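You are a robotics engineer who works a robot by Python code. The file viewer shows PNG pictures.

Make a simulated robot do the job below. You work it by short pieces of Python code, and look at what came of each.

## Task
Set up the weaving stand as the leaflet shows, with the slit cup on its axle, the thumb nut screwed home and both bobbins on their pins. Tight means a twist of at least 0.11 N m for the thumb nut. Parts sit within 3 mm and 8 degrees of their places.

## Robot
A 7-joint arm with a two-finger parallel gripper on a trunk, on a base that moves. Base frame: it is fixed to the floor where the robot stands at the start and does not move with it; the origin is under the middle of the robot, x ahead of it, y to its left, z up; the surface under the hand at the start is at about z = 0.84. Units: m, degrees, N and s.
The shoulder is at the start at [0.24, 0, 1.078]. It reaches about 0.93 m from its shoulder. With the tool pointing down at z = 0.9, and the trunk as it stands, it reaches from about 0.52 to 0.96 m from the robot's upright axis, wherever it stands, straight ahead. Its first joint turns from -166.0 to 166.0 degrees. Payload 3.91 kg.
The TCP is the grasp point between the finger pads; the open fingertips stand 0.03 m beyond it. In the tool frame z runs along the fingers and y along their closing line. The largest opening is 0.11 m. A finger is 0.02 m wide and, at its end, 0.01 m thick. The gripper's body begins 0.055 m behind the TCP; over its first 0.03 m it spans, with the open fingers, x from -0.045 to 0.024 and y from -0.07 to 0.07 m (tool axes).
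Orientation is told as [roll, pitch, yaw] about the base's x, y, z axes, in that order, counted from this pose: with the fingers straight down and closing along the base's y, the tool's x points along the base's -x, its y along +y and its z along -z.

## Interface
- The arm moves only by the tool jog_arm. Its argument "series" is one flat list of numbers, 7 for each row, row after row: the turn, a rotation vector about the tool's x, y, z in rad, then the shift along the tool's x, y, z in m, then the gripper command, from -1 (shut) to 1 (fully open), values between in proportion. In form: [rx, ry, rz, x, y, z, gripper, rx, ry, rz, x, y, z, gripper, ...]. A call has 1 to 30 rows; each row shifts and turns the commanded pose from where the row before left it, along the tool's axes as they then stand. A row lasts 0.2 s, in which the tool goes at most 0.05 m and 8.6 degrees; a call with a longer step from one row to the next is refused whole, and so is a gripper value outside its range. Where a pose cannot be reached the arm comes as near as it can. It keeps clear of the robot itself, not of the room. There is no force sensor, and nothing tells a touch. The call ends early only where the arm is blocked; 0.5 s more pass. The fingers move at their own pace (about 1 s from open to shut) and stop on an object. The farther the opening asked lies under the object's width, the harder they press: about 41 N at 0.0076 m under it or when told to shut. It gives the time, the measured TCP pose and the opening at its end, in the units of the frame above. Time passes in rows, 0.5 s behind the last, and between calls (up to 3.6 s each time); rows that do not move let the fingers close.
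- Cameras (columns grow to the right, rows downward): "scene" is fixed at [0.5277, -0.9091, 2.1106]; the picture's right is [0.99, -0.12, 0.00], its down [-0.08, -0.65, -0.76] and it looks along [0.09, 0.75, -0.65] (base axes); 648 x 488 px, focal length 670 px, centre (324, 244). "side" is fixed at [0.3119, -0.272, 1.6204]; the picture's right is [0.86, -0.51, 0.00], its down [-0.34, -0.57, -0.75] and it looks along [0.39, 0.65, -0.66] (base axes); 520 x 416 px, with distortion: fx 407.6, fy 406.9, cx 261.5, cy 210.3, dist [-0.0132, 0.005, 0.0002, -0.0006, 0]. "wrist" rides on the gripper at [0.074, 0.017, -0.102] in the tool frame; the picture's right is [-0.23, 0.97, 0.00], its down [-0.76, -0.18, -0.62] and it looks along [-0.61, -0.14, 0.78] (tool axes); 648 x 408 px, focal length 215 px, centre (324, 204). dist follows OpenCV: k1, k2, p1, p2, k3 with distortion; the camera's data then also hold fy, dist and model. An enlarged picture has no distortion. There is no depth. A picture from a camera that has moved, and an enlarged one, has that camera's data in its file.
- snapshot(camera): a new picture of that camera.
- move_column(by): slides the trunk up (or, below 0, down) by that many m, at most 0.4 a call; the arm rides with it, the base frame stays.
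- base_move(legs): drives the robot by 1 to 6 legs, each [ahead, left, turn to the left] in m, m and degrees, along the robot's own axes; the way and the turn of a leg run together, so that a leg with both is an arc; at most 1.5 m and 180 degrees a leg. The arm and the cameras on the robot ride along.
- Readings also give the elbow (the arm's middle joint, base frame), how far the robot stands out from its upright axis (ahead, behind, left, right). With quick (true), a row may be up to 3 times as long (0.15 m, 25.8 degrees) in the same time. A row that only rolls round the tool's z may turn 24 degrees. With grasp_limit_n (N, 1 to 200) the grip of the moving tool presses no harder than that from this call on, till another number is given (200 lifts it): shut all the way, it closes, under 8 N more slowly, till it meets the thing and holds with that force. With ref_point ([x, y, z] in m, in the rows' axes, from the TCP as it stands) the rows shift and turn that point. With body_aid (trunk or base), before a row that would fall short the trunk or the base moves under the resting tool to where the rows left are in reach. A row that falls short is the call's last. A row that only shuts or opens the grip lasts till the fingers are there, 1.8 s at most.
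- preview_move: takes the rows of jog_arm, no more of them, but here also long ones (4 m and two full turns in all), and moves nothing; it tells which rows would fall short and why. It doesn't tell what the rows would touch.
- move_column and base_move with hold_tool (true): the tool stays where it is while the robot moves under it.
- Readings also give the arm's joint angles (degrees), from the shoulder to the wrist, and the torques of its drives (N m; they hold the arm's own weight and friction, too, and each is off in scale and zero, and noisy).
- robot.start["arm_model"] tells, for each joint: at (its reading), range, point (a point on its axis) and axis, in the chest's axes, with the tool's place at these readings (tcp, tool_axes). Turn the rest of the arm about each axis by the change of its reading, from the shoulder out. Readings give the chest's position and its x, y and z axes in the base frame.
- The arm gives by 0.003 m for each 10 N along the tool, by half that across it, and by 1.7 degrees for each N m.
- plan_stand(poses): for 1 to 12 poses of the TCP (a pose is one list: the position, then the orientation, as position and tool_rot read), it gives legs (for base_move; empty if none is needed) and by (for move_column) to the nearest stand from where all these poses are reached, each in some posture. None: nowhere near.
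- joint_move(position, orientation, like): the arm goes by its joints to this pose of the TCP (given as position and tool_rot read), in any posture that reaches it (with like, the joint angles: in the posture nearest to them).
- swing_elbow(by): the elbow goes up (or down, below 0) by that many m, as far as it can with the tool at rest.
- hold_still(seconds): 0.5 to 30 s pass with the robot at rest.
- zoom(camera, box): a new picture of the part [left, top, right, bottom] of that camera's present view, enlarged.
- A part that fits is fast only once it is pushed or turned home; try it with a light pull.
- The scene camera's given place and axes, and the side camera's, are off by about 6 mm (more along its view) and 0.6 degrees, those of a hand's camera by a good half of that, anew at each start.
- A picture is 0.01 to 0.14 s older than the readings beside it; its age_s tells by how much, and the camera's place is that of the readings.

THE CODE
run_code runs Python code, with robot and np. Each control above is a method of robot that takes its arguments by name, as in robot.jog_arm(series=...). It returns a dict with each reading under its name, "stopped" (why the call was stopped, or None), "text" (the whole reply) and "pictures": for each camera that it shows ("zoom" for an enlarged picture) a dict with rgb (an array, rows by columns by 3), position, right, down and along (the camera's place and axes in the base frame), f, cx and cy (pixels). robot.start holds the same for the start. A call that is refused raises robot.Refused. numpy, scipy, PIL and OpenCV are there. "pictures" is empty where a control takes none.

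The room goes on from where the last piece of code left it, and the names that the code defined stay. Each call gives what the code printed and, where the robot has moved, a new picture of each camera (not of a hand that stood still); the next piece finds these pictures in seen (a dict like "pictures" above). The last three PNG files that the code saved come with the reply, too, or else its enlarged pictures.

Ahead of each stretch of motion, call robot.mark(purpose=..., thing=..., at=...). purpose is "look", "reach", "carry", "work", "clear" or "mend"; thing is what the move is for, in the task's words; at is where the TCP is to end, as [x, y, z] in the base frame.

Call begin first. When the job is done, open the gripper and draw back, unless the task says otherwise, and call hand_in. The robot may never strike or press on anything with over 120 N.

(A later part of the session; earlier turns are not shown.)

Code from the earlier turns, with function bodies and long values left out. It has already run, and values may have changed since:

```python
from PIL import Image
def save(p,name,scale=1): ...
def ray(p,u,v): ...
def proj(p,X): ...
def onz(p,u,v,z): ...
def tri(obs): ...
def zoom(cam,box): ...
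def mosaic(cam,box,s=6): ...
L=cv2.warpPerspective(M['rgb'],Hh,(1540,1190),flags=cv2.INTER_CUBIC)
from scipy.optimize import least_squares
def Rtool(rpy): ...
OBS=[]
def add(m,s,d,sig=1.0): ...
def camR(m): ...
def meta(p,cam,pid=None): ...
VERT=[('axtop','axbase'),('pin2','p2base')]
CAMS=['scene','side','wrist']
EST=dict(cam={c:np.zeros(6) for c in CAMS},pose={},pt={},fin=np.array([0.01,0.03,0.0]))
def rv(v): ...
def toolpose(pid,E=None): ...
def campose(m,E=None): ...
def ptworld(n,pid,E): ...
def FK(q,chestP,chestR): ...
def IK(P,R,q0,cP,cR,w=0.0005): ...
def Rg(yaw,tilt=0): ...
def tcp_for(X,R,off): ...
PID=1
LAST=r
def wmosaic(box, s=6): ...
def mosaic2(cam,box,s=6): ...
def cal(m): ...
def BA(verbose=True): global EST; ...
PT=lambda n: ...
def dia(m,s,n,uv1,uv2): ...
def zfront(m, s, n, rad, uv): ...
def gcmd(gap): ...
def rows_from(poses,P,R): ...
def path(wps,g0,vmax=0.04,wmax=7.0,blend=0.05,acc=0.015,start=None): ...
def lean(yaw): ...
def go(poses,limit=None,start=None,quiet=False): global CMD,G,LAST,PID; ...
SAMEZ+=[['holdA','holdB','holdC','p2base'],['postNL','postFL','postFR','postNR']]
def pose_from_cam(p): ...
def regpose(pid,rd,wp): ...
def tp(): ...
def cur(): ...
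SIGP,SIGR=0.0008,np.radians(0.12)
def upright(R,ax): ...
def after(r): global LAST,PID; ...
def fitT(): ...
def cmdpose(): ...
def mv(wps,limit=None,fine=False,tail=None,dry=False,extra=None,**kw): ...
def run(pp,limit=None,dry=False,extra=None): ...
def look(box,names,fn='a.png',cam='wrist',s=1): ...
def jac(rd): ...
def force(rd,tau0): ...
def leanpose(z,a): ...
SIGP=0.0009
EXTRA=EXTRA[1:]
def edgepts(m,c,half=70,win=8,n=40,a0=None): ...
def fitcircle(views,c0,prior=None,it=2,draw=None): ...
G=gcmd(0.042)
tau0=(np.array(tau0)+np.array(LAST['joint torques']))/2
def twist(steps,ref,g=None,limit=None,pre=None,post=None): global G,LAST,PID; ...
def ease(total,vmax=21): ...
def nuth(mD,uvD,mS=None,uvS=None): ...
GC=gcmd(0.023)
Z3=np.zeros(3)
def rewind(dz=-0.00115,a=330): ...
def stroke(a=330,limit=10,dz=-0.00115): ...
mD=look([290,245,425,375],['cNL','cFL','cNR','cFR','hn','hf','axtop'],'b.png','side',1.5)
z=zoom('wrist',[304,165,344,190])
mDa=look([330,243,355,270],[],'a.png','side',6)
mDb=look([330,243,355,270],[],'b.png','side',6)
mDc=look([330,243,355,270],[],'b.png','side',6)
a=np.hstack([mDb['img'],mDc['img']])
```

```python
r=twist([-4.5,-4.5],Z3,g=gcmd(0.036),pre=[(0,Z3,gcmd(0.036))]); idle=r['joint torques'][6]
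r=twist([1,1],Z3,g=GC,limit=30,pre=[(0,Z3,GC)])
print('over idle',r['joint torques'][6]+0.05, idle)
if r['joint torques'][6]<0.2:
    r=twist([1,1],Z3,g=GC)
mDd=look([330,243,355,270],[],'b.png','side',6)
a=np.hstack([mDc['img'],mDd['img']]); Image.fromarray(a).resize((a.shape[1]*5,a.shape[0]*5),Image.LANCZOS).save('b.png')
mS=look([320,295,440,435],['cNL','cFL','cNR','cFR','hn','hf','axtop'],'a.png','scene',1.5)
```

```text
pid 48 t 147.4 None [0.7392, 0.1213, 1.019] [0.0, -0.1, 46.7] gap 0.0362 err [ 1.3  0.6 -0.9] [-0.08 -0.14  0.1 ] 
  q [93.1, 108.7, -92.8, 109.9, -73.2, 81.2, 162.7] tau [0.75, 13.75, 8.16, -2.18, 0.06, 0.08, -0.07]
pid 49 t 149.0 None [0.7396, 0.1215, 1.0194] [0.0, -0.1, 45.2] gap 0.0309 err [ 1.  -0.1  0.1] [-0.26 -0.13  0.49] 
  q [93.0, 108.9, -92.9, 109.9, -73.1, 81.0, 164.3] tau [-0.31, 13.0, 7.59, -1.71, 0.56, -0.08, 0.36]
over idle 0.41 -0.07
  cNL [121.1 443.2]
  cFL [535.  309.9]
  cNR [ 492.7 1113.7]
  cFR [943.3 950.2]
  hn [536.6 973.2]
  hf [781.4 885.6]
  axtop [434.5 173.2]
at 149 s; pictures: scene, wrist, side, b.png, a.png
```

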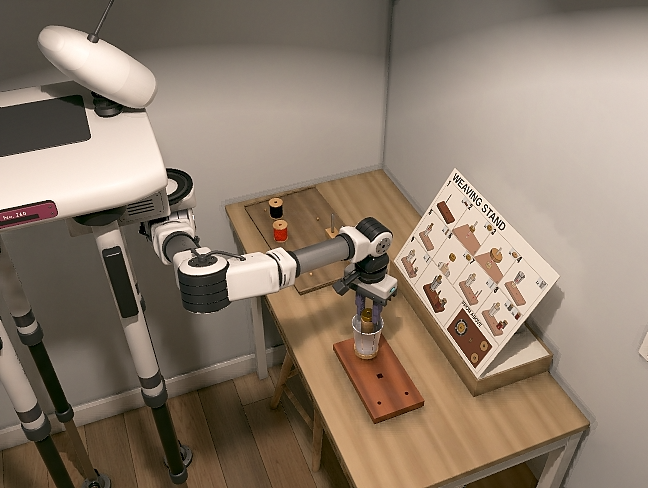

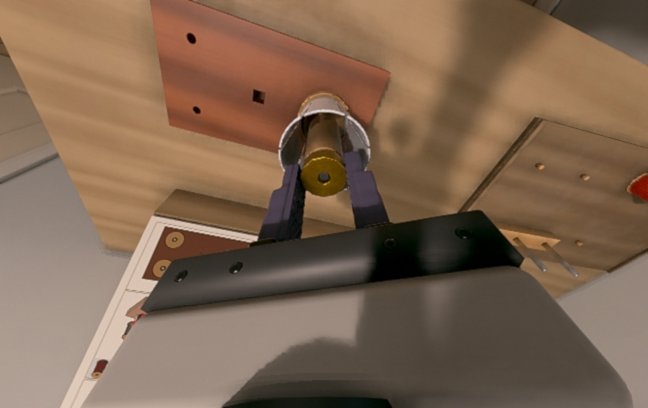

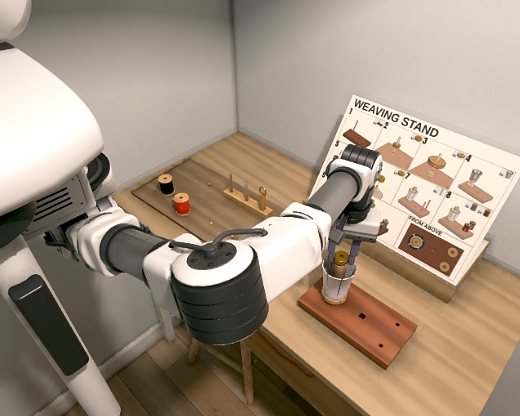

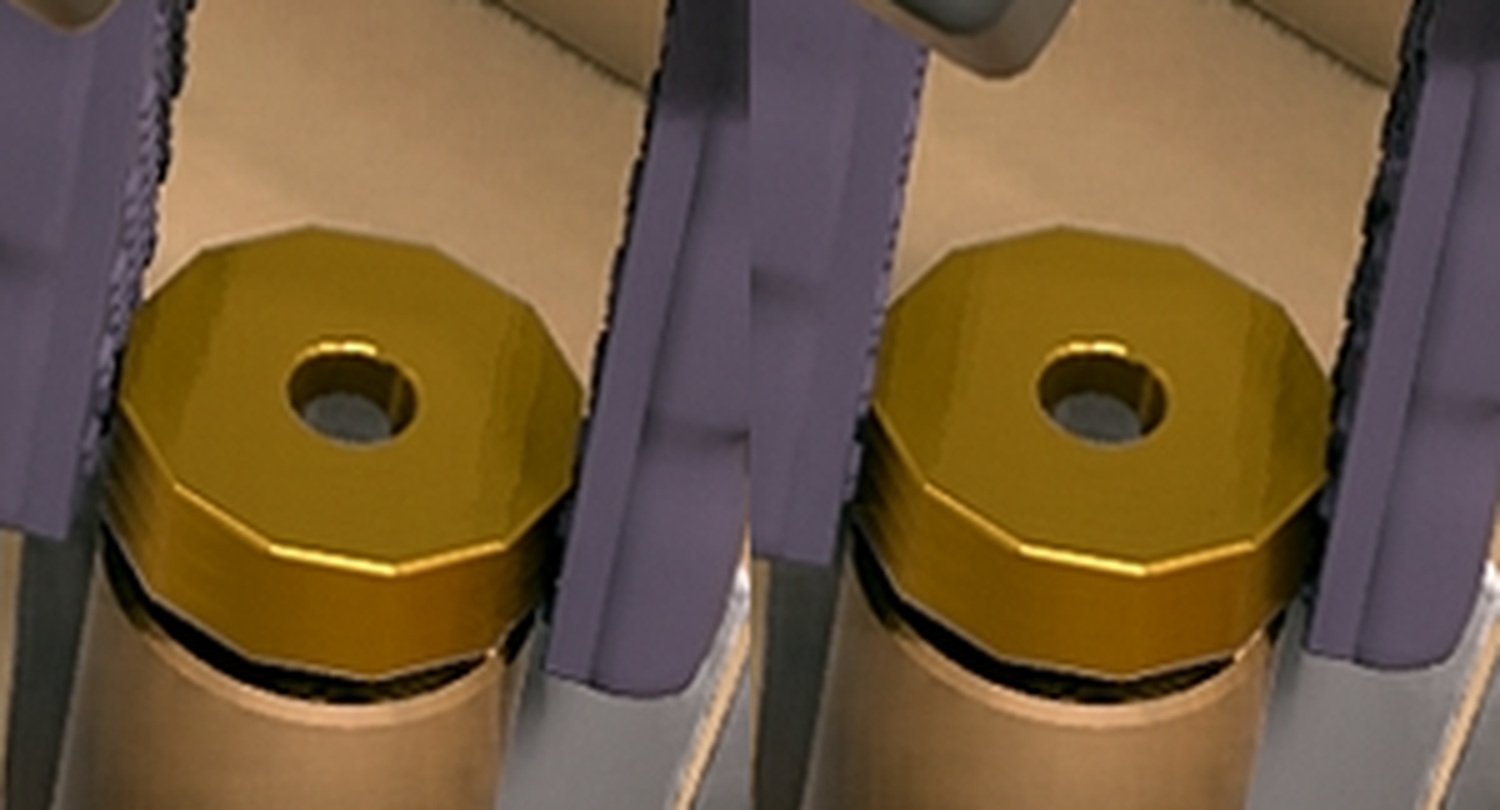

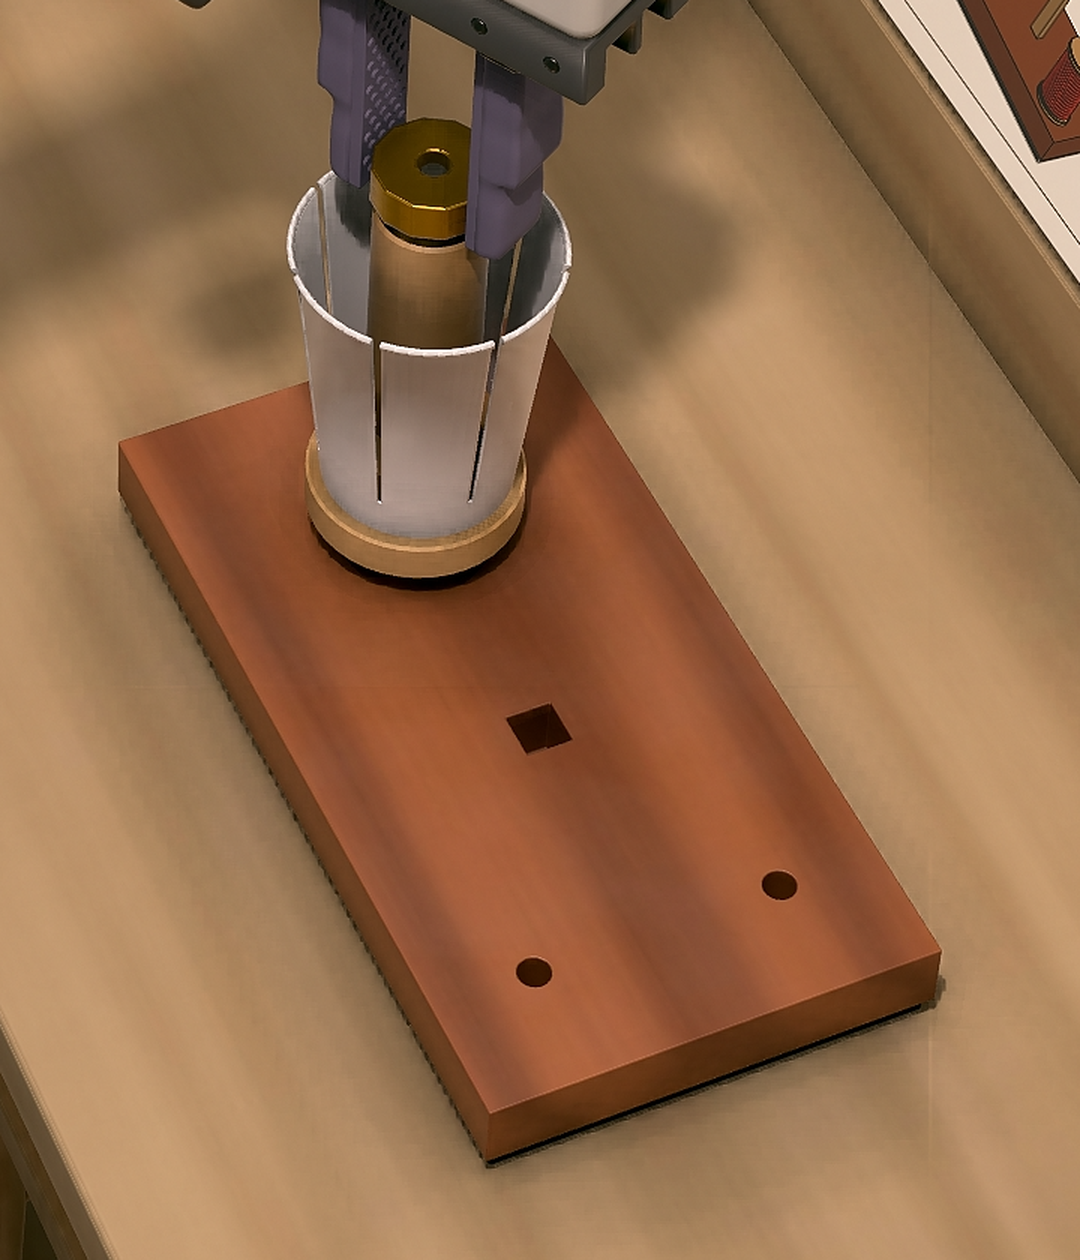

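```python
_ptw=ptworld
def ptworld(n,pid,E):
    if n[0]=='M':
        o=E['pt']['off']; c0=np.array([.76,.05,0]); return rv(np.array([0,0,o[2]*10]))@(E['pt'][n[1:]]-c0)+c0+[o[0],o[1],0]
    return _ptw(n,pid,E)
EST['pt']['off']=np.zeros(3)
def BA(verbose=True):
    global EST
    names=sorted(set(o[1] for o in OBS if o[1][0] not in 'FM'))+['off']
    pids=sorted(set(o[0]['pid'] for o in OBS if o[0]['cam']=='wrist' or o[1][0] in 'FT'))
    x0=np.concatenate([EST['cam'][c] for c in CAMS]+[EST['fin']]+[[EST['fs'][c] for c in CAMS]]+[EST['pose'].get(p,np.zeros(6)) for p in pids]+[EST['pt'][n] for n in names])
    def unpack(x):
        E=dict(cam={c:x[6*i:6*i+6] for i,c in enumerate(CAMS)},fin=x[18:21],fs=dict(zip(CAMS,x[21:24]))); k=24
        E['pose']={p:x[k+6*i:k+6*i+6] for i,p in enumerate(pids)}; k+=6*len(pids)
        E['pt']={n:x[k+3*i:k+3*i+3] for i,n in enumerate(names)}; return E
    def res(x):
        E=unpack(x); r=[]; cache={}; pc={}
        for m,n,u,v,s in OBS:
            if id(m) not in cache: cache[id(m)]=campose(m,E)
            key=(n,m['pid']) if n[0] in 'FT' else n
            if key not in pc: pc[key]=ptworld(n,m['pid'],E)
            o,Rc=cache[id(m)]; d=Rc.T@(pc[key]-o); f=m['f']*(1+E['fs'][m['cam']])
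            r+=[(m['cx']+f*d[0]/d[2]-u)/s,(m['cy']+f*d[1]/d[2]-v)/s]
        for c,sp,sr in (('scene',.006,.6),('side',.006,.6),('wrist',.003,.35)):
            r+=list(E['cam'][c][:3]/[sp*.7,sp*.7,sp*2])+list(E['cam'][c][3:]/np.radians(sr*.7))+[E['fs'][c]/.005]
        r+=list((E['fin']-[.01,.03,0])/[.001,.001,.0005])+list(E['pt']['off']/.01)
        for p in pids: r+=list(E['pose'][p][:3]/SIGP)+list(E['pose'][p][3:]/SIGR)
        for g in SAMEZ:
            z=np.array([E['pt'][n][2] for n in g if n in E['pt']]); r+=list((z-z.mean())/.0001)
        for a,b in VERT: r+=list((E['pt'][a]-E['pt'][b])[:2]/(.0001 if a[:2]=='ax' else .001))
        for f in EXTRA: r+=list(f(E))
        return np.array(r)
    s=least_squares(res,x0,x_scale=0.001,max_nfev=4)
    EST=unpack(s.x); r=res(s.x)[:2*len(OBS)].reshape(-1,2); print('rms',np.sqrt((r**2).mean()).round(2),'pose',pids[-1],(EST['pose'][pids[-1]][:3]*1000).round(2))
    for o,e in zip(OBS,r):
        if np.abs(e).max()>2.2: print('  big',o[0]['cam'],o[0]['pid'],o[1],e.round(1))
    for n in (verbose or []): print(n,ptworld(n,PID,EST).round(4))
PT=lambda n: ptworld(n,PID,EST).copy()
add(mS,1.5,dict(McNL=(119,443),McNR=(491,1113),McFR=(941,951),Mhn=(534,972),Mhf=(779.5,885),Msq1=(506,718),Msq2=(552,704),Msq3=(572,739),Msq4=(527,754)),0.8)
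add(mD,1.5,dict(McNL=(70,494),McNR=(885,1089),McFR=(1155,728),Mhn=(820,909),Mhf=(971,719),Msq1=(613,643),Msq2=(644,611),Msq3=(687,642),Msq4=(659,674)),0.8)
BA(['off','Mhn','Mhf','pin1','pin2'])
P,R=cmdpose()
robot.mark(purpose='clear',thing='thumb nut',at=[float(x) for x in P+[0,0,0.045]])
r=run([(P,R,gcmd(0.042))])
Rq=Rg(196,0); Pq=tcp_for(PT('pin2'),Rq,[0,0,0.03-0.022])
robot.mark(purpose='reach',thing='first bobbin pin',at=[float(x) for x in Pq])
Pc,Rc=cmdpose()
pp=path([(P+[0,0,0.055],R,G),(Pq+[0,0,0.115],Rq,G),(Pq+[0,0,0.032],Rq,G,0.02)],G,start=(Pc,Rc),blend=[0.025,0.04],wmax=8.3)
pp=[(p,R_,G if p[1]<0.25 else gcmd(0.03)) for p,R_,g in pp]
r=run(pp)
mW=look([150,20,470,240],['pin2','pin1','p2base','holdA','holdB','holdC','postNL','postFL','postFR','postNR'])
```

```text
rms 0.45 pose 32 [ 1.21 -0.59  0.81]
off [-0.0006  0.0003  0.    ]
Mhn [ 0.7448 -0.0253  0.865 ]
Mhf [ 0.8101 -0.0066  0.8649]
pin1 [0.7153 0.5734 0.933 ]
pin2 [0.7348 0.5167 0.933 ]
pid 50 t 149.7 pos [0.7397, 0.1218, 1.0194] [-0.1, 0.0, 44.6] gap 0.0425 err mm [-0.2  1.1 -0.2] deg [-0.13  0.03 -0.07] 
  q [93.0, 109.0, -92.9, 109.8, -73.0, 80.9, 164.7] tau [0.72, 13.64, 7.57, -1.92, 0.04, 0.05, 0.01] elbow [0.4108, -0.0219, 1.2698] chest z 1.1542
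pid 51 t 155.2 pos [0.7345, 0.5164, 0.9744] [-0.1, 0.0, -163.9] gap 0.0302 err mm [-0.4 -2.1  1.2] deg [ 0.26  0.01 -0.  ] 
  q [42.4, 97.3, -91.2, 109.0, -83.5, 86.3, 64.6] tau [1.1, 14.31, 8.65, -0.29, -0.03, 0.06, -0.05] elbow [0.6416, 0.1663, 1.2012] chest z 1.1522
  pin2 [1031.3  853.4]
  pin1 [606.1 964. ]
  p2base [1032.   669.4]
  holdA [639.7 865.8]
  holdB [1558.6  612.4]
  holdC [1550.8  416.2]
  postNL [1442.9  742.3]
  postFL [1438.   654.3]
  postFR [1533.3  628.2]
  postNR [1537.2  717.6]
at 155 s; pictures: scene, wrist, side, a.png
```

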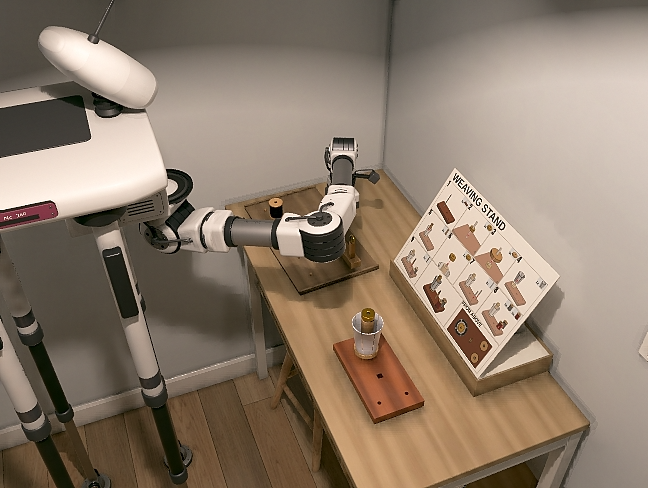

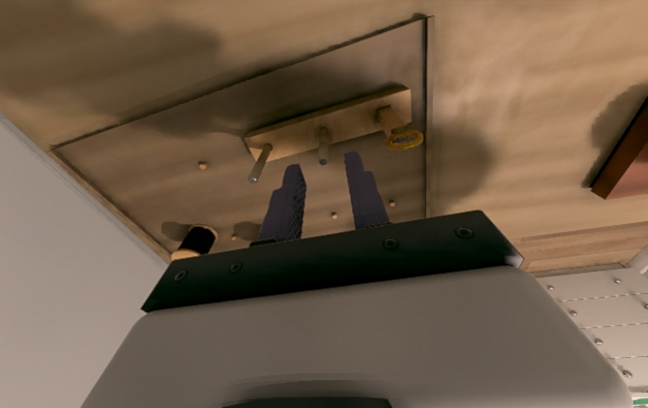

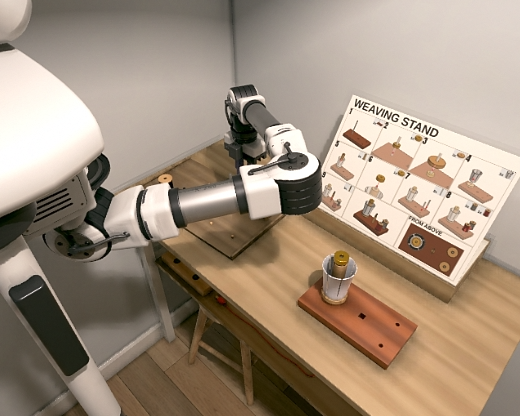

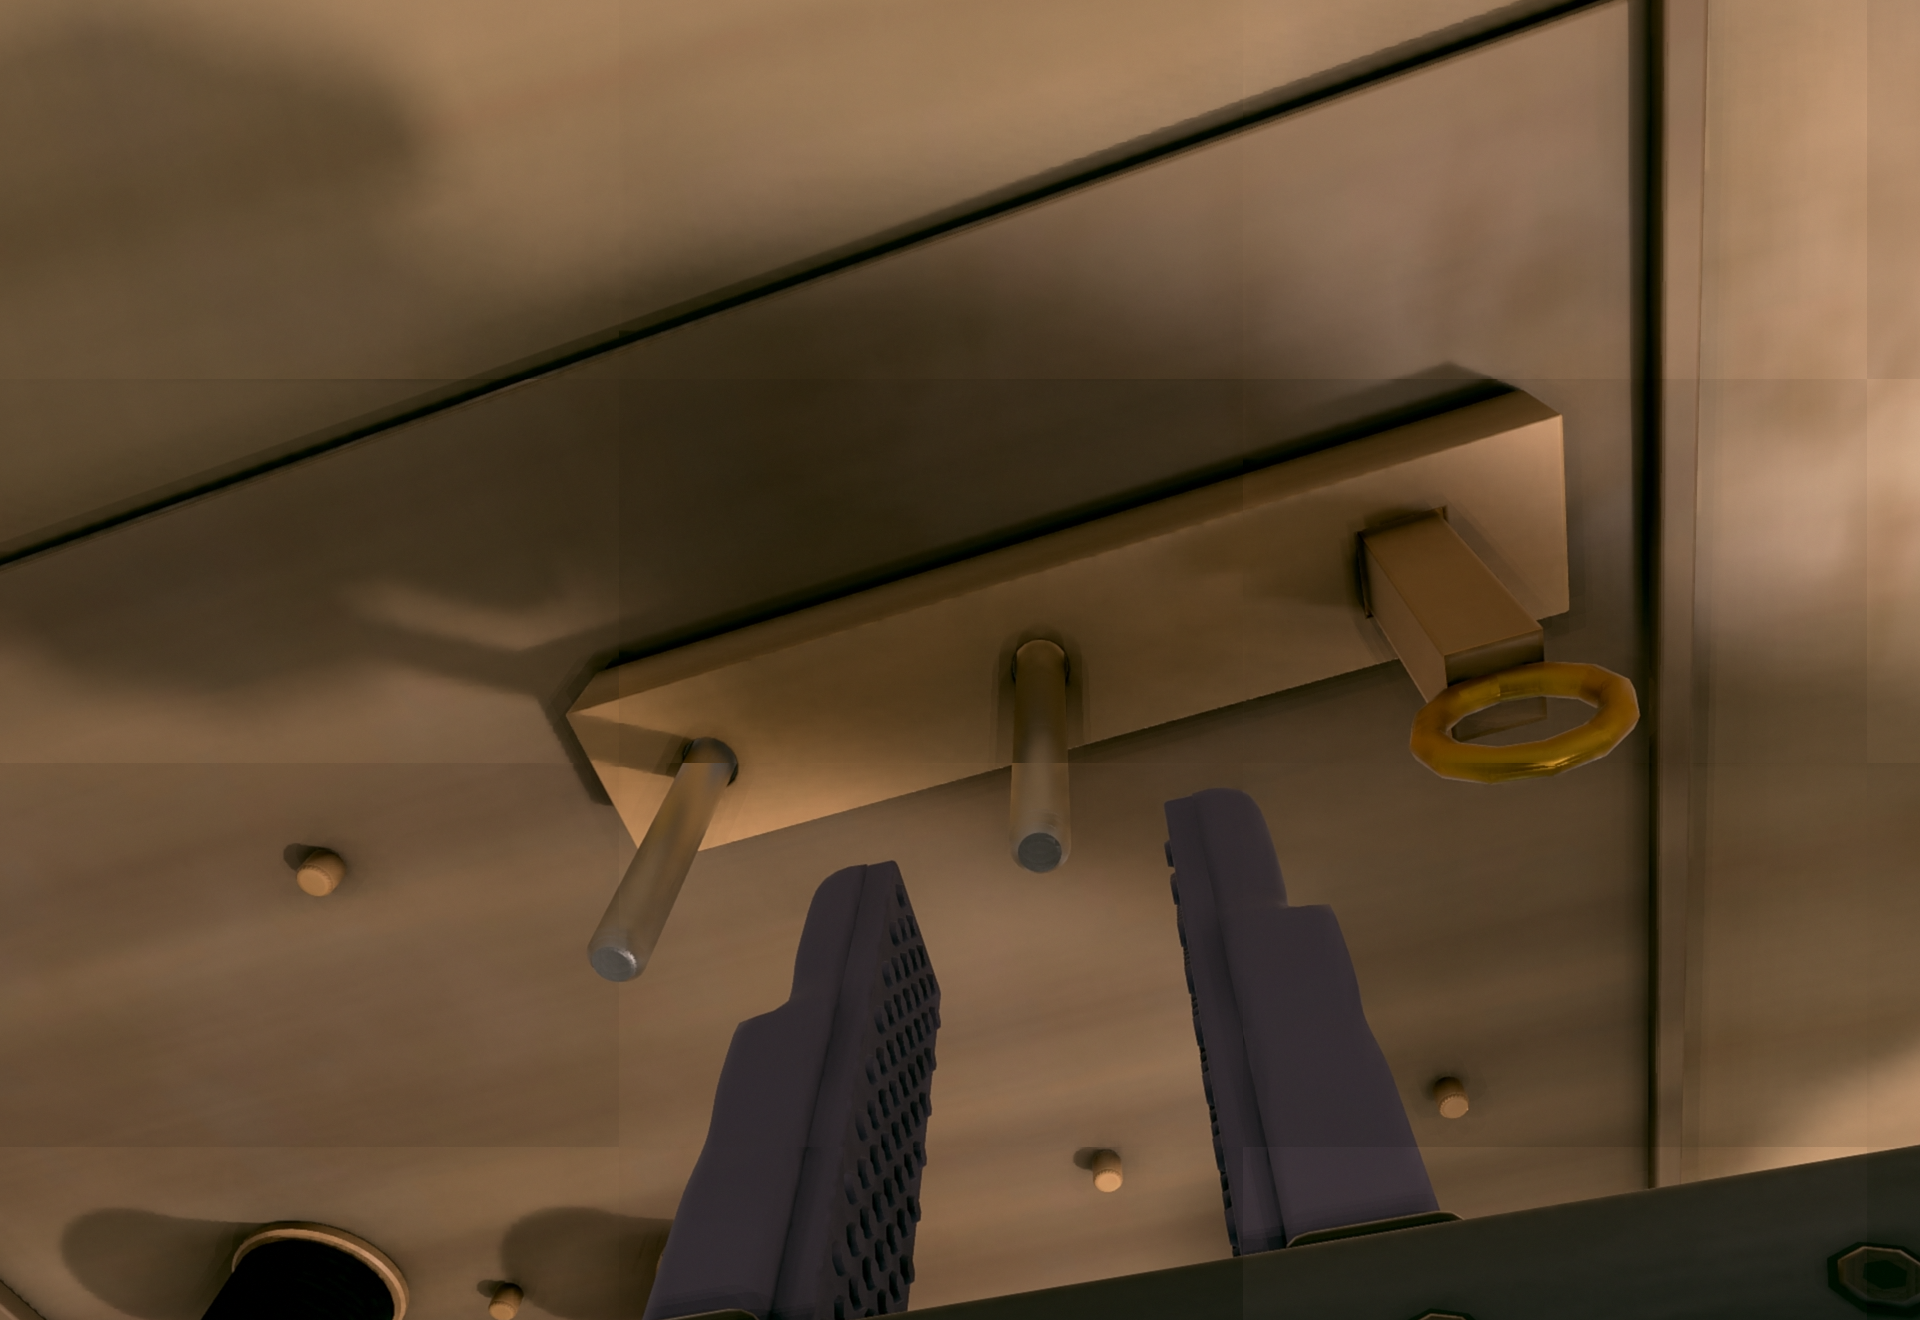

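```python
add(mW,1,dict(pin2=(1039,852),pin1=(615,964),holdB=(1569,611),holdC=(1562,415),postFL=(1444,656),postFR=(1542,628),pegb=(1108,1178),pegc=(1453,1105)),1.8)
BA(['pin2','pin1','p2base']); print((EST['cam']['wrist'][:3]*1000).round(2),EST['fin'])
P,R=tp(); Pq=tcp_for(PT('pin2'),Rq,[0,0,0.03-0.022]); print(((Pq-P)*1000).round(1))
r=mv([(Pq+[0,0,0.02],Rq,G,0.008),(Pq,Rq,G,0.01)],limit=35,fine=True,tail=[-1.0],acc=0.005,blend=0.004)
mW=look([210,70,440,220],['pin2','pin1','holdB','holdC'])
```

```text
rms 0.46 pose 51 [-0.03  0.93  0.16]
pin2 [0.7347 0.5167 0.9331]
pin1 [0.7153 0.5733 0.933 ]
p2base [0.7348 0.5169 0.8681]
[-0.45  1.33 -4.99] [0.00969926 0.02944175 0.00071595]
[  0.4   1.1 -33.3]
pid 52 t 158.0 pos [0.734, 0.5179, 0.9405] [0.3, -0.1, -163.9] gap 0.0065 err mm [-1.1 -1.7  0.7] deg [ 0.12  0.16 -0.01] 
  q [41.6, 95.2, -94.8, 108.7, -86.6, 84.2, 65.1] tau [0.23, 13.56, 8.57, -0.28, -0.02, 0.11, -0.08] elbow [0.6449, 0.1713, 1.1856] chest z 1.1522
  pin2 [683.5 701.3]
  pin1 [180.  824.2]
  holdB [1281.   385.1]
  holdC [1281.4  166. ]
at 158 s; pictures: scene, wrist, side, a.png
```

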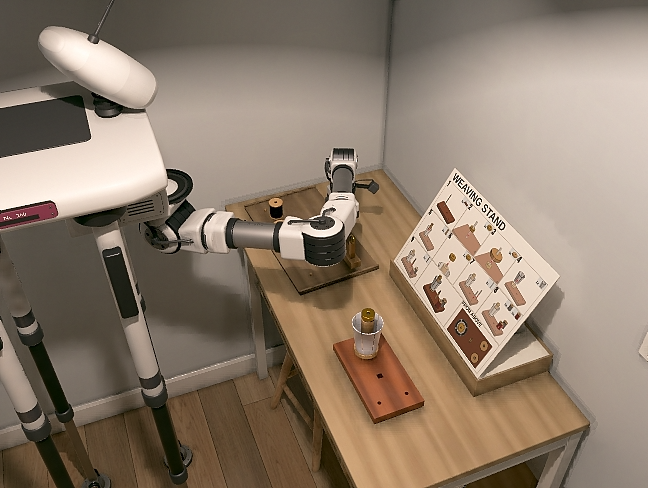

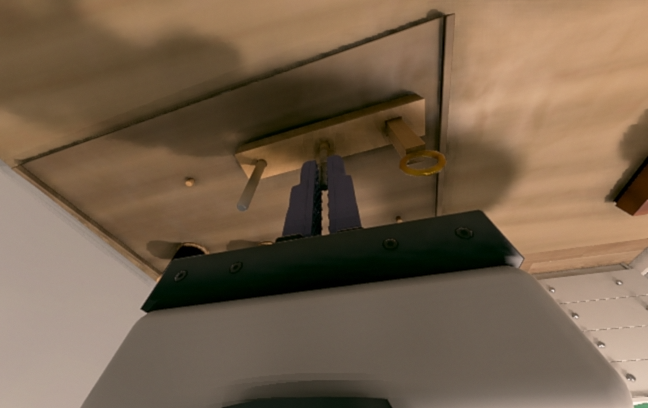

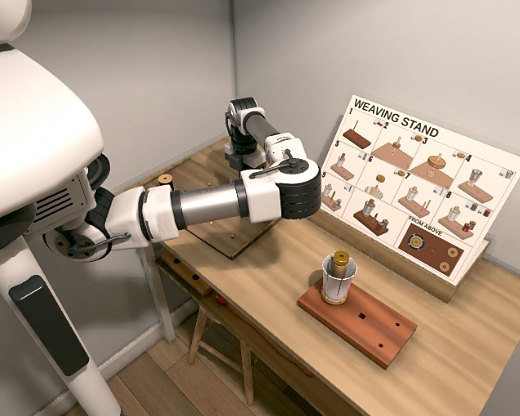

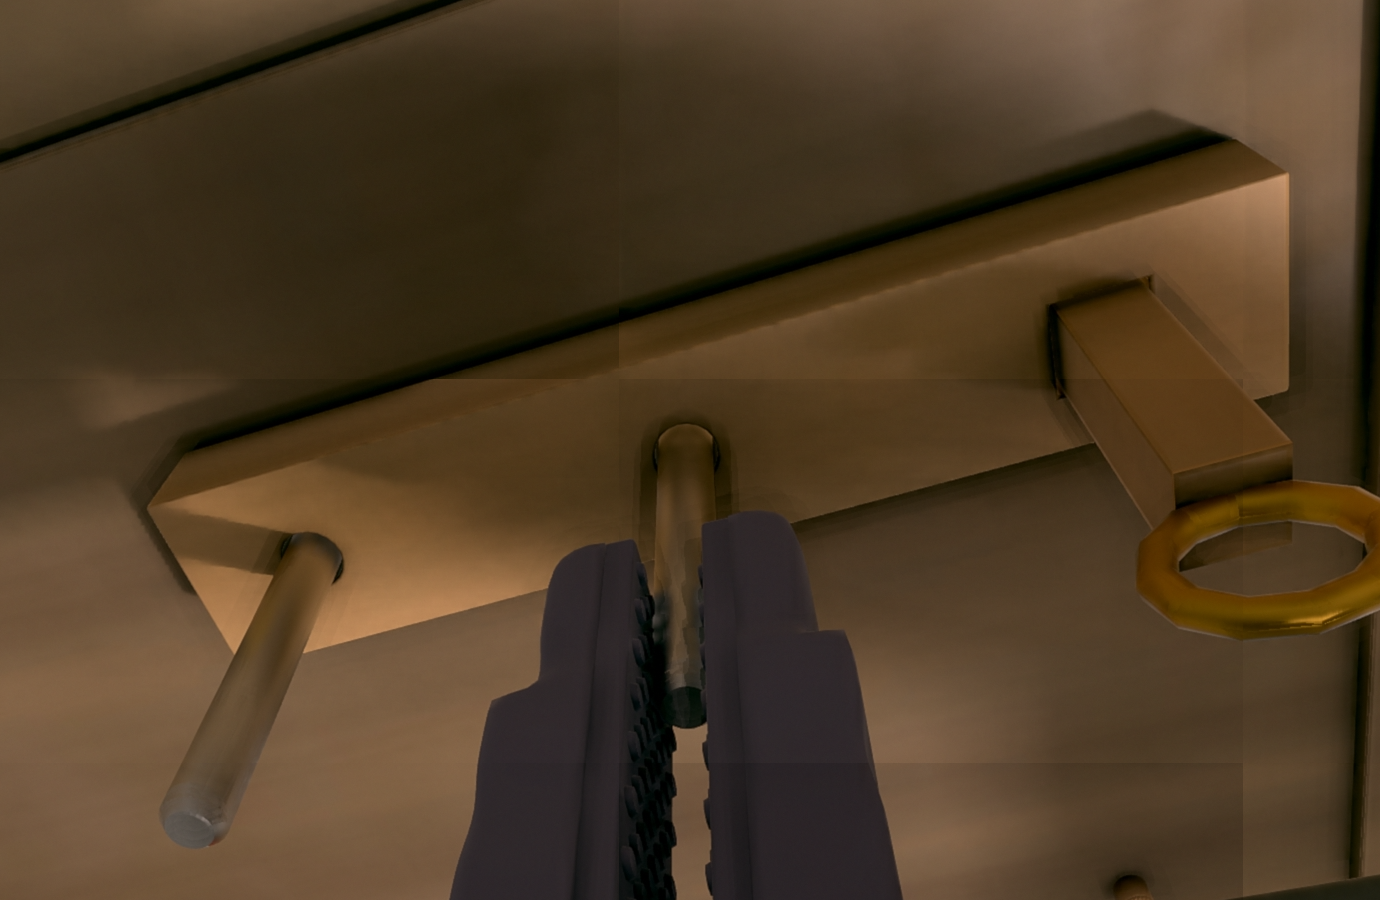

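```python
add(mW,1,dict(pin1=(187,830),holdB=(1289,390),holdC=(1289,174),postFL=(1174,474),postFR=(1292,443)),1.8)
BA(False)
P,R=tp(); top=onz(cal(mW),686,707,PT('pin2')[2]); print((top-PT('pin2')).round(4))
Ttop=R.T@(top-P); Tax=R.T@np.array([0,0,1.]); Tbot=Ttop-0.084*Tax; print(Ttop.round(4),Tbot.round(4))
Rp=Rg(196,0); Ph=tcp_for(PT('Mhf')+[0,0,0.010],Rp,Tbot)
robot.mark(purpose='carry',thing='first bobbin pin',at=[float(x) for x in Ph-[0,0,0.028]])
Pc,Rc=cmdpose()
r=mv([(Pc+[0,0,0.03],Rc,G,0.015),(Pc+[0,0,0.175],Rc,G),(np.array([Ph[0],Ph[1],1.11]),Rp,G),(Ph,Rp,G,0.03)],blend=[0.005,0.055,0.06],acc=0.012)
mW=look([180,60,440,235],['Mhf','Mhn','McFR','McNR','McFL','Msq1'])
mS=look([380,350,430,415],['Mhf'],'b.png','scene',3)
mD=look([375,275,425,340],['Mhf'],'c.png','side',3)
```

```text
rms 0.46 pose 52 [ 0.43  0.71 -0.37]
[0.0001 0.0005 0.    ]
[ 0.0004 -0.0002  0.0069] [ 0.0005 -0.0004  0.0909]
pid 53 t 163.4 pos [0.8118, -0.0076, 0.9662] [-0.1, -0.1, -163.9] gap 0.0064 err mm [ 0.9 -1.6 -0.9] deg [ 0.11  0.05 -0.03] 
  q [87.2, 92.3, -90.2, 82.0, -87.7, 90.2, -7.0] tau [0.37, 17.47, 8.41, -0.17, 0.03, -0.01, -0.1] elbow [0.4498, -0.0282, 1.1703] chest z 1.1538
  Mhf [852.2 448.5]
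  Mhn [932.7 781.1]
  McFR [1025.8  217.7]
  McNR [1115.2  859.1]
  McFL [-301.7  549.8]
  Msq1 [525.9 736.8]
  Mhf [478.5 779.8]
  Mhf [412.6 898.6]
at 163 s; pictures: scene, wrist, side, a.png, b.png, c.png
```

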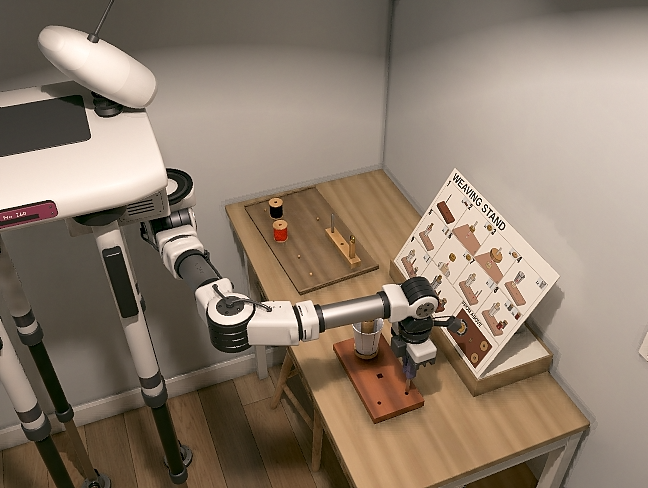

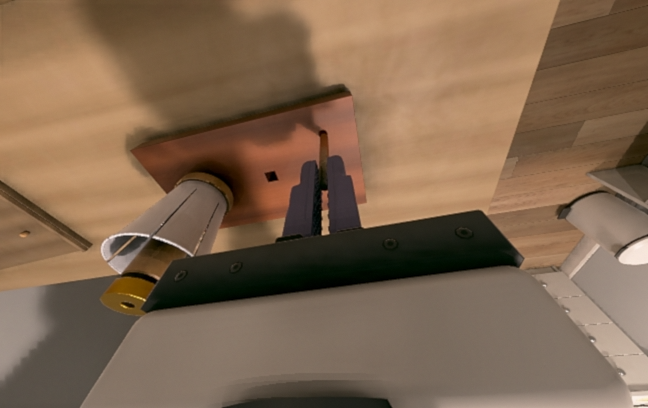

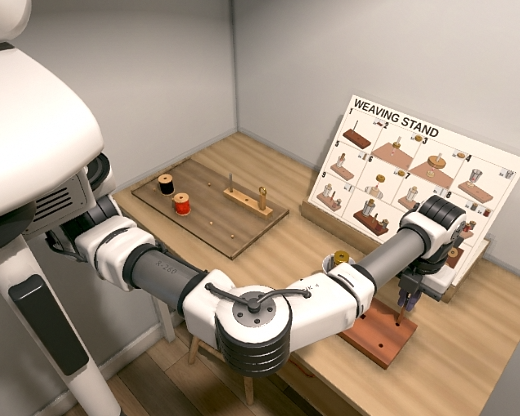

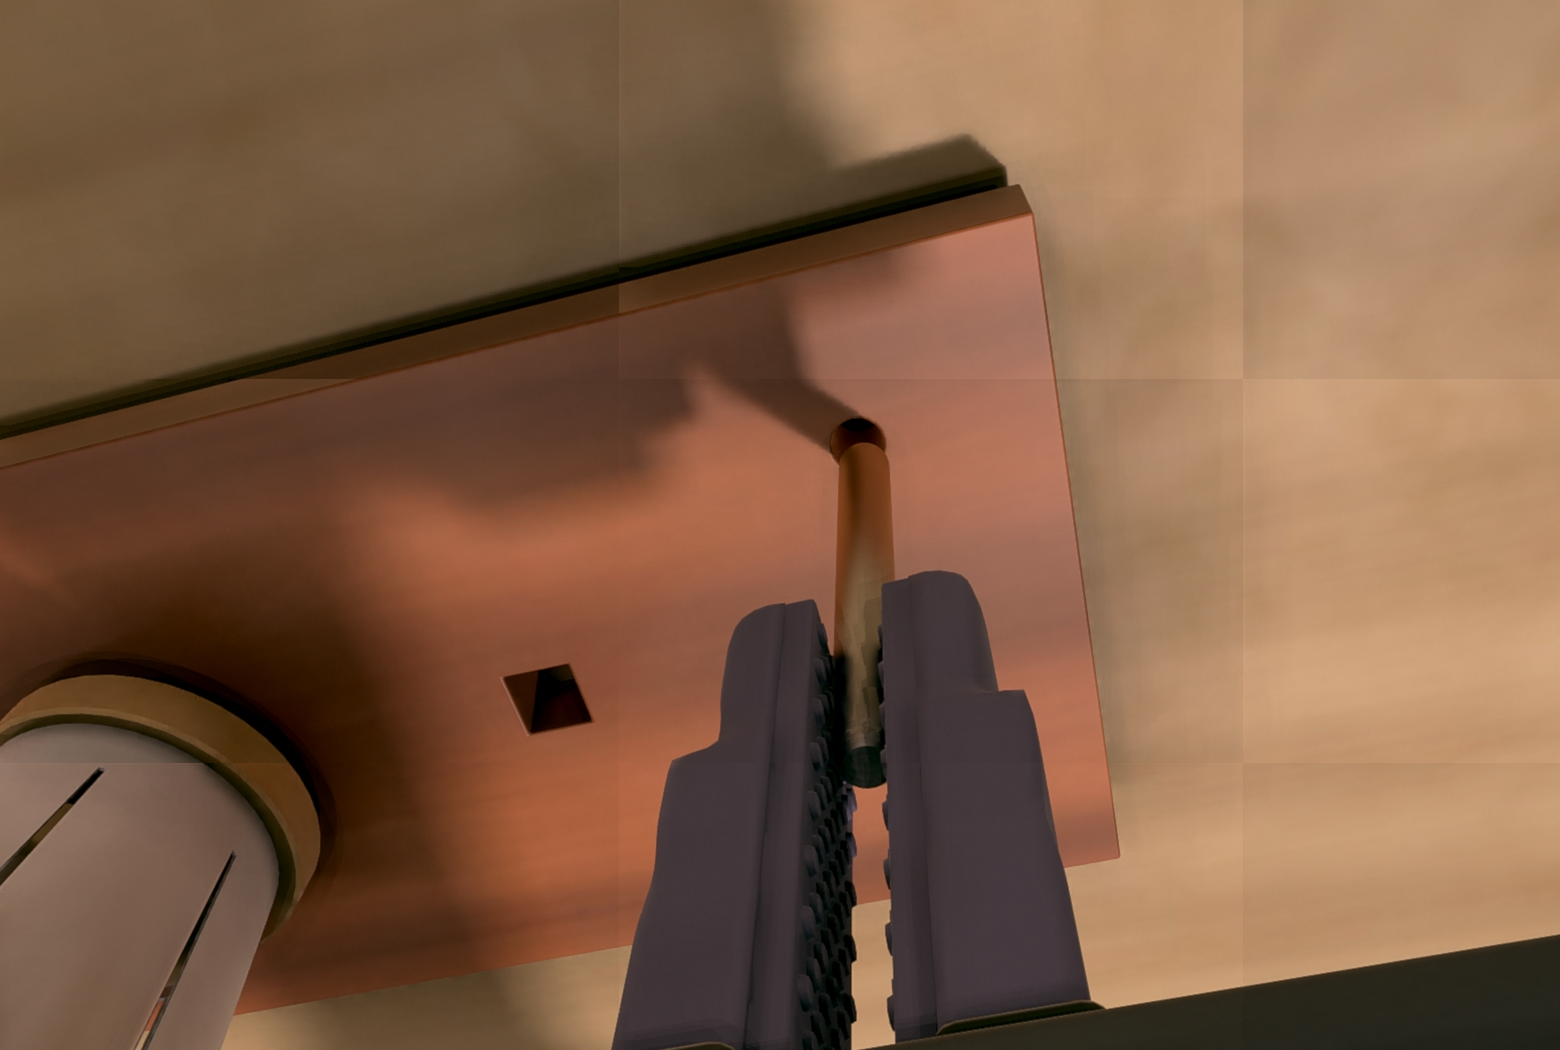

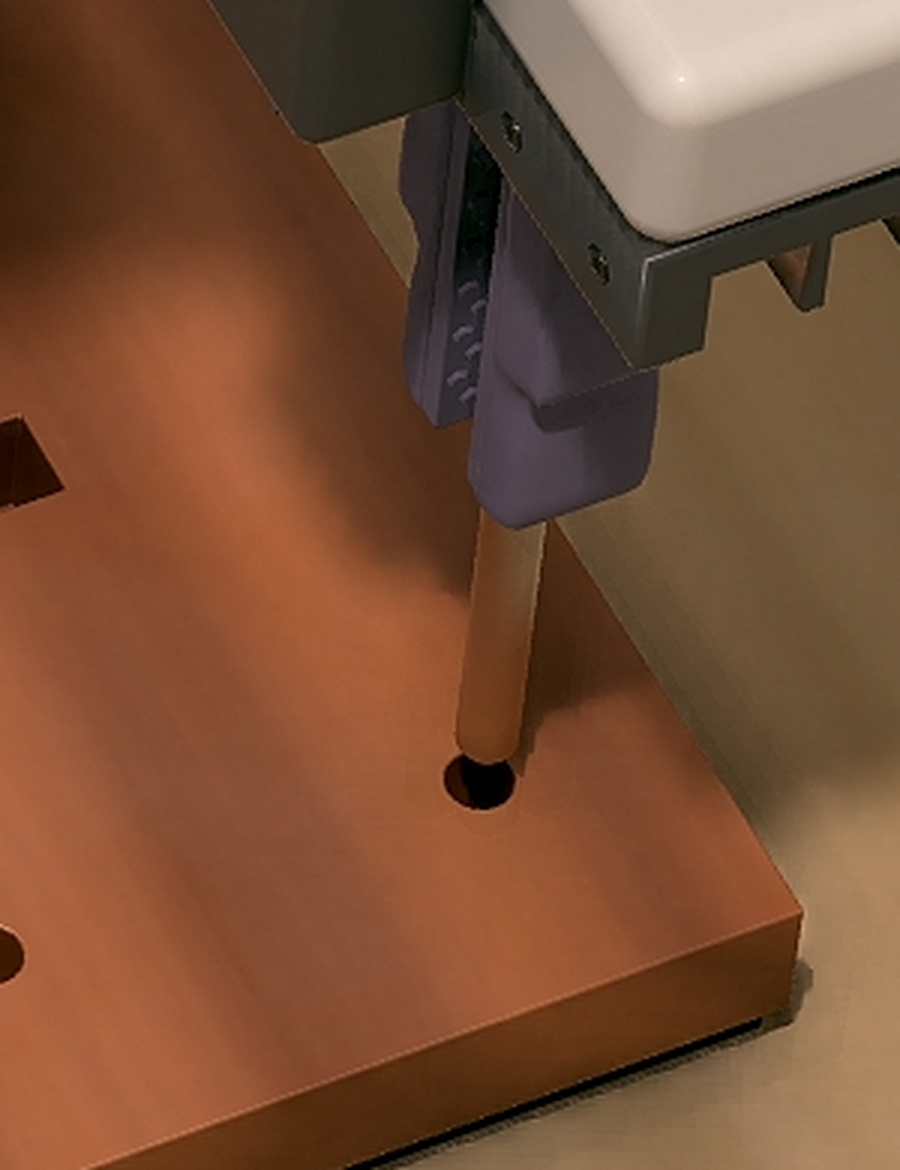

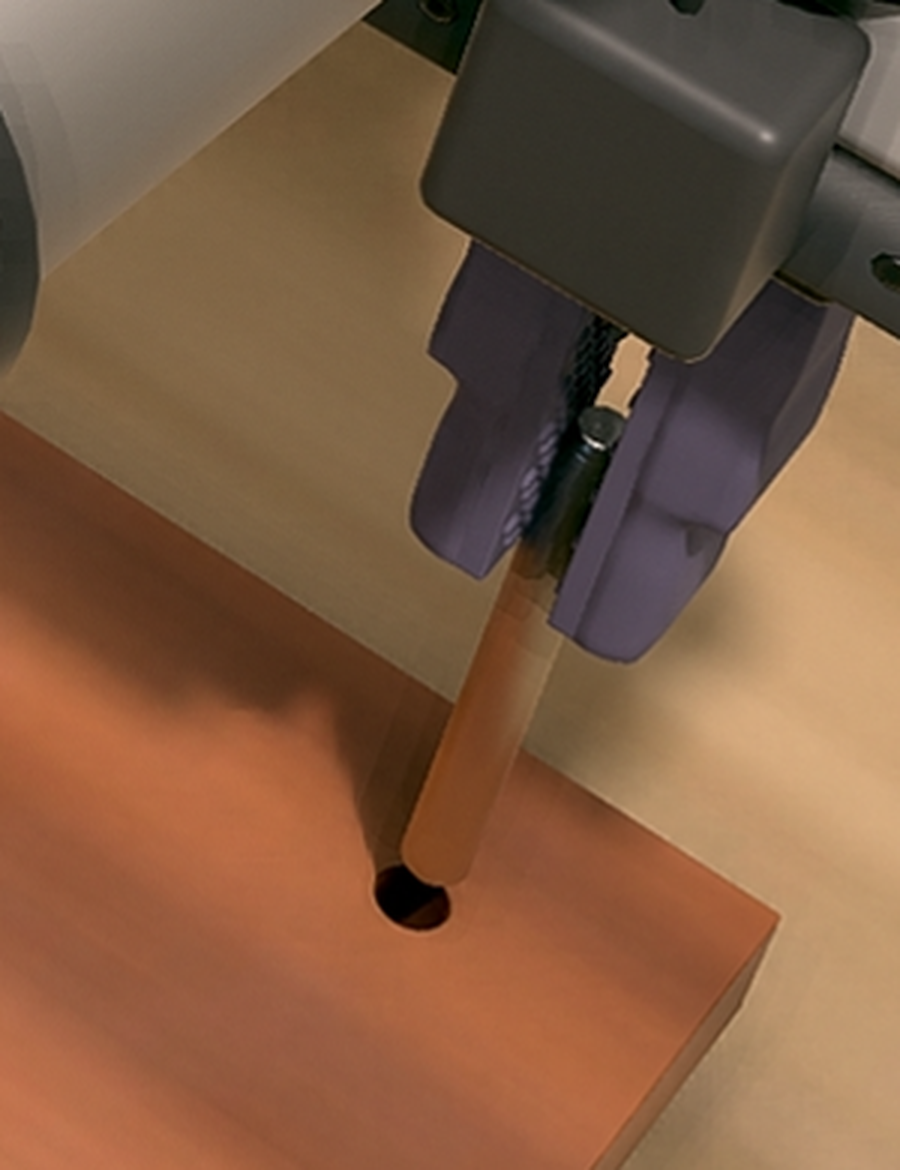

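```python
add(mW,1,dict(Mhf=(858,445),McFR=(1032,214),McNR=(1120,857),Msq1=(529,735),Msq2=(502,678),Msq3=(569,664),Msq4=(594,722)),1.3)
add(mS,3,dict(Mhf=(479.5,781)),0.5); add(mD,3,dict(Mhf=(412.5,898)),0.5)
BA(False)
B,e=tri([(cal(mW),863.5,467),(cal(mS),488.5/3,738/3),(cal(mD),435/3,856/3)]); print('bottom',((B-PT('Mhf'))*1000).round(2),np.round(e,5))
T_,e=tri([(cal(mW),866,767),(cal(mD),603/3,427/3)]); print('top',((T_-PT('Mhf'))*1000).round(2),np.round(e,5))
P,R=tp(); print('by grip',((P+R@Tbot-PT('Mhf'))*1000).round(2),((P+R@Ttop-PT('Mhf'))*1000).round(2))
```

```text
rms 0.46 pose 53 [-0.37  0.64 -0.24]
bottom [ 0.19 -0.78  9.59] [0.00015 0.00013 0.00022]
top [-2.000e-02 -7.700e-01  9.271e+01] [0.00017 0.00017]
by grip [ 0.25 -0.58  8.97] [ 0.29 -0.93 92.97]
at 163 s; pictures: none, as the robot has not moved
```

```python
def insert(d,h,first=0.006,steps=(0.009,0.003,0.003,0.003,0.003),Fstop=7):
    global tau0
    tau0=LAST['joint torques']; P,R=tp()
    r=mv([(P+[d[0],d[1],-(h-0.004)],R,G,0.004),(P+[d[0],d[1],-(h+first)],R,G,0.003)],fine=True,blend=0.0015,acc=0.002)
    F,e=force(LAST,tau0); depth=first; print('depth',depth,F,e)
    for s_ in steps:
        if F[2]>Fstop: break
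        Pc,Rc=cmdpose(); n=max(2,int(round(s_/0.003))); lat=np.array([F[0],F[1],0])*0.00012*(np.abs(F[:2]).max()>2)
        r=run([(Pc+(lat+[0,0,-s_])*(i+1)/n,Rc,G) for i in range(n)]); depth+=s_
        F,e=force(LAST,tau0); print('depth',round(depth,4),F,e)
    return depth,F
depth,F=insert(PT('Mhf')-B,0.0093)
mD=look([375,275,425,340],['Mhf'],'c.png','side',3)
mW=look([280,110,370,210],['Mhf'],s=1.5)
```

```text
pid 54 t 164.9 pos [0.8099, -0.0062, 0.9506] [0.0, 0.0, -163.9] gap 0.0064 err mm [ 1.2 -0.3 -1.3] deg [ 0.07 -0.16 -0.01] 
  q [87.4, 91.2, -91.2, 82.5, -88.7, 88.9, -6.6] tau [-0.66, 17.39, 7.94, 1.03, 0.3, 0.01, 0.0] elbow [0.4489, -0.0317, 1.16] chest z 1.1538
depth 0.006 [ 0.3 -1.5  0.3] [-0.33  0.39 -0.43  0.63 -0.09  0.02  0.1 ]
pid 55 t 165.8 pos [0.8091, -0.0063, 0.9399] [0.0, 0.0, -163.9] gap 0.0064 err mm [ 0.8 -0.9 -0.8] deg [ 0.11 -0.07 -0.02] 
  q [87.3, 90.6, -91.9, 82.4, -89.3, 88.2, -6.6] tau [-0.19, 17.47, 8.4, 0.1, 0.15, 0.09, -0.05] elbow [0.4502, -0.0304, 1.1594] chest z 1.1538
depth 0.015 [ 0.4 -0.7 -0.3] [-0.34  0.06 -0.07  0.   -0.05  0.03  0.05]
pid 56 t 166.4 pos [0.81, -0.0067, 0.9395] [0.1, 0.1, -163.9] gap 0.0064 err mm [ 0.1 -1.1  0.2] deg [ 0.09 -0.23 -0.02] 
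  q [87.5, 90.5, -91.9, 82.6, -89.4, 88.0, -6.6] tau [1.18, 15.59, 7.49, 0.57, 0.18, 0.37, -0.02] elbow [0.4488, -0.0333, 1.1562] chest z 1.1538
depth 0.018 [ 1.8 -0.4  2.7] [ 0.44 -0.46  0.53  0.53 -0.01 -0.02  0.08]
pid 57 t 166.9 pos [0.81, -0.0064, 0.9394] [0.3, 0.1, -164.0] gap 0.0064 err mm [ 0.1 -0.9  3. ] deg [-0.03 -0.25 -0.06] 
  q [87.4, 90.5, -92.0, 82.6, -89.5, 88.0, -6.5] tau [1.03, 13.75, 4.6, 1.57, 0.49, 0.27, -0.07] elbow [0.4488, -0.0333, 1.1562] chest z 1.154
depth 0.021 [ 1.8 -1.4  8.1] [ 0.81  0.32 -0.35  1.1   0.05 -0.09  0.03]
  Mhf [412.9 898.6]
  Mhf [392.6 315.7]
at 167 s; pictures: scene, wrist, side, c.png, a.png
```

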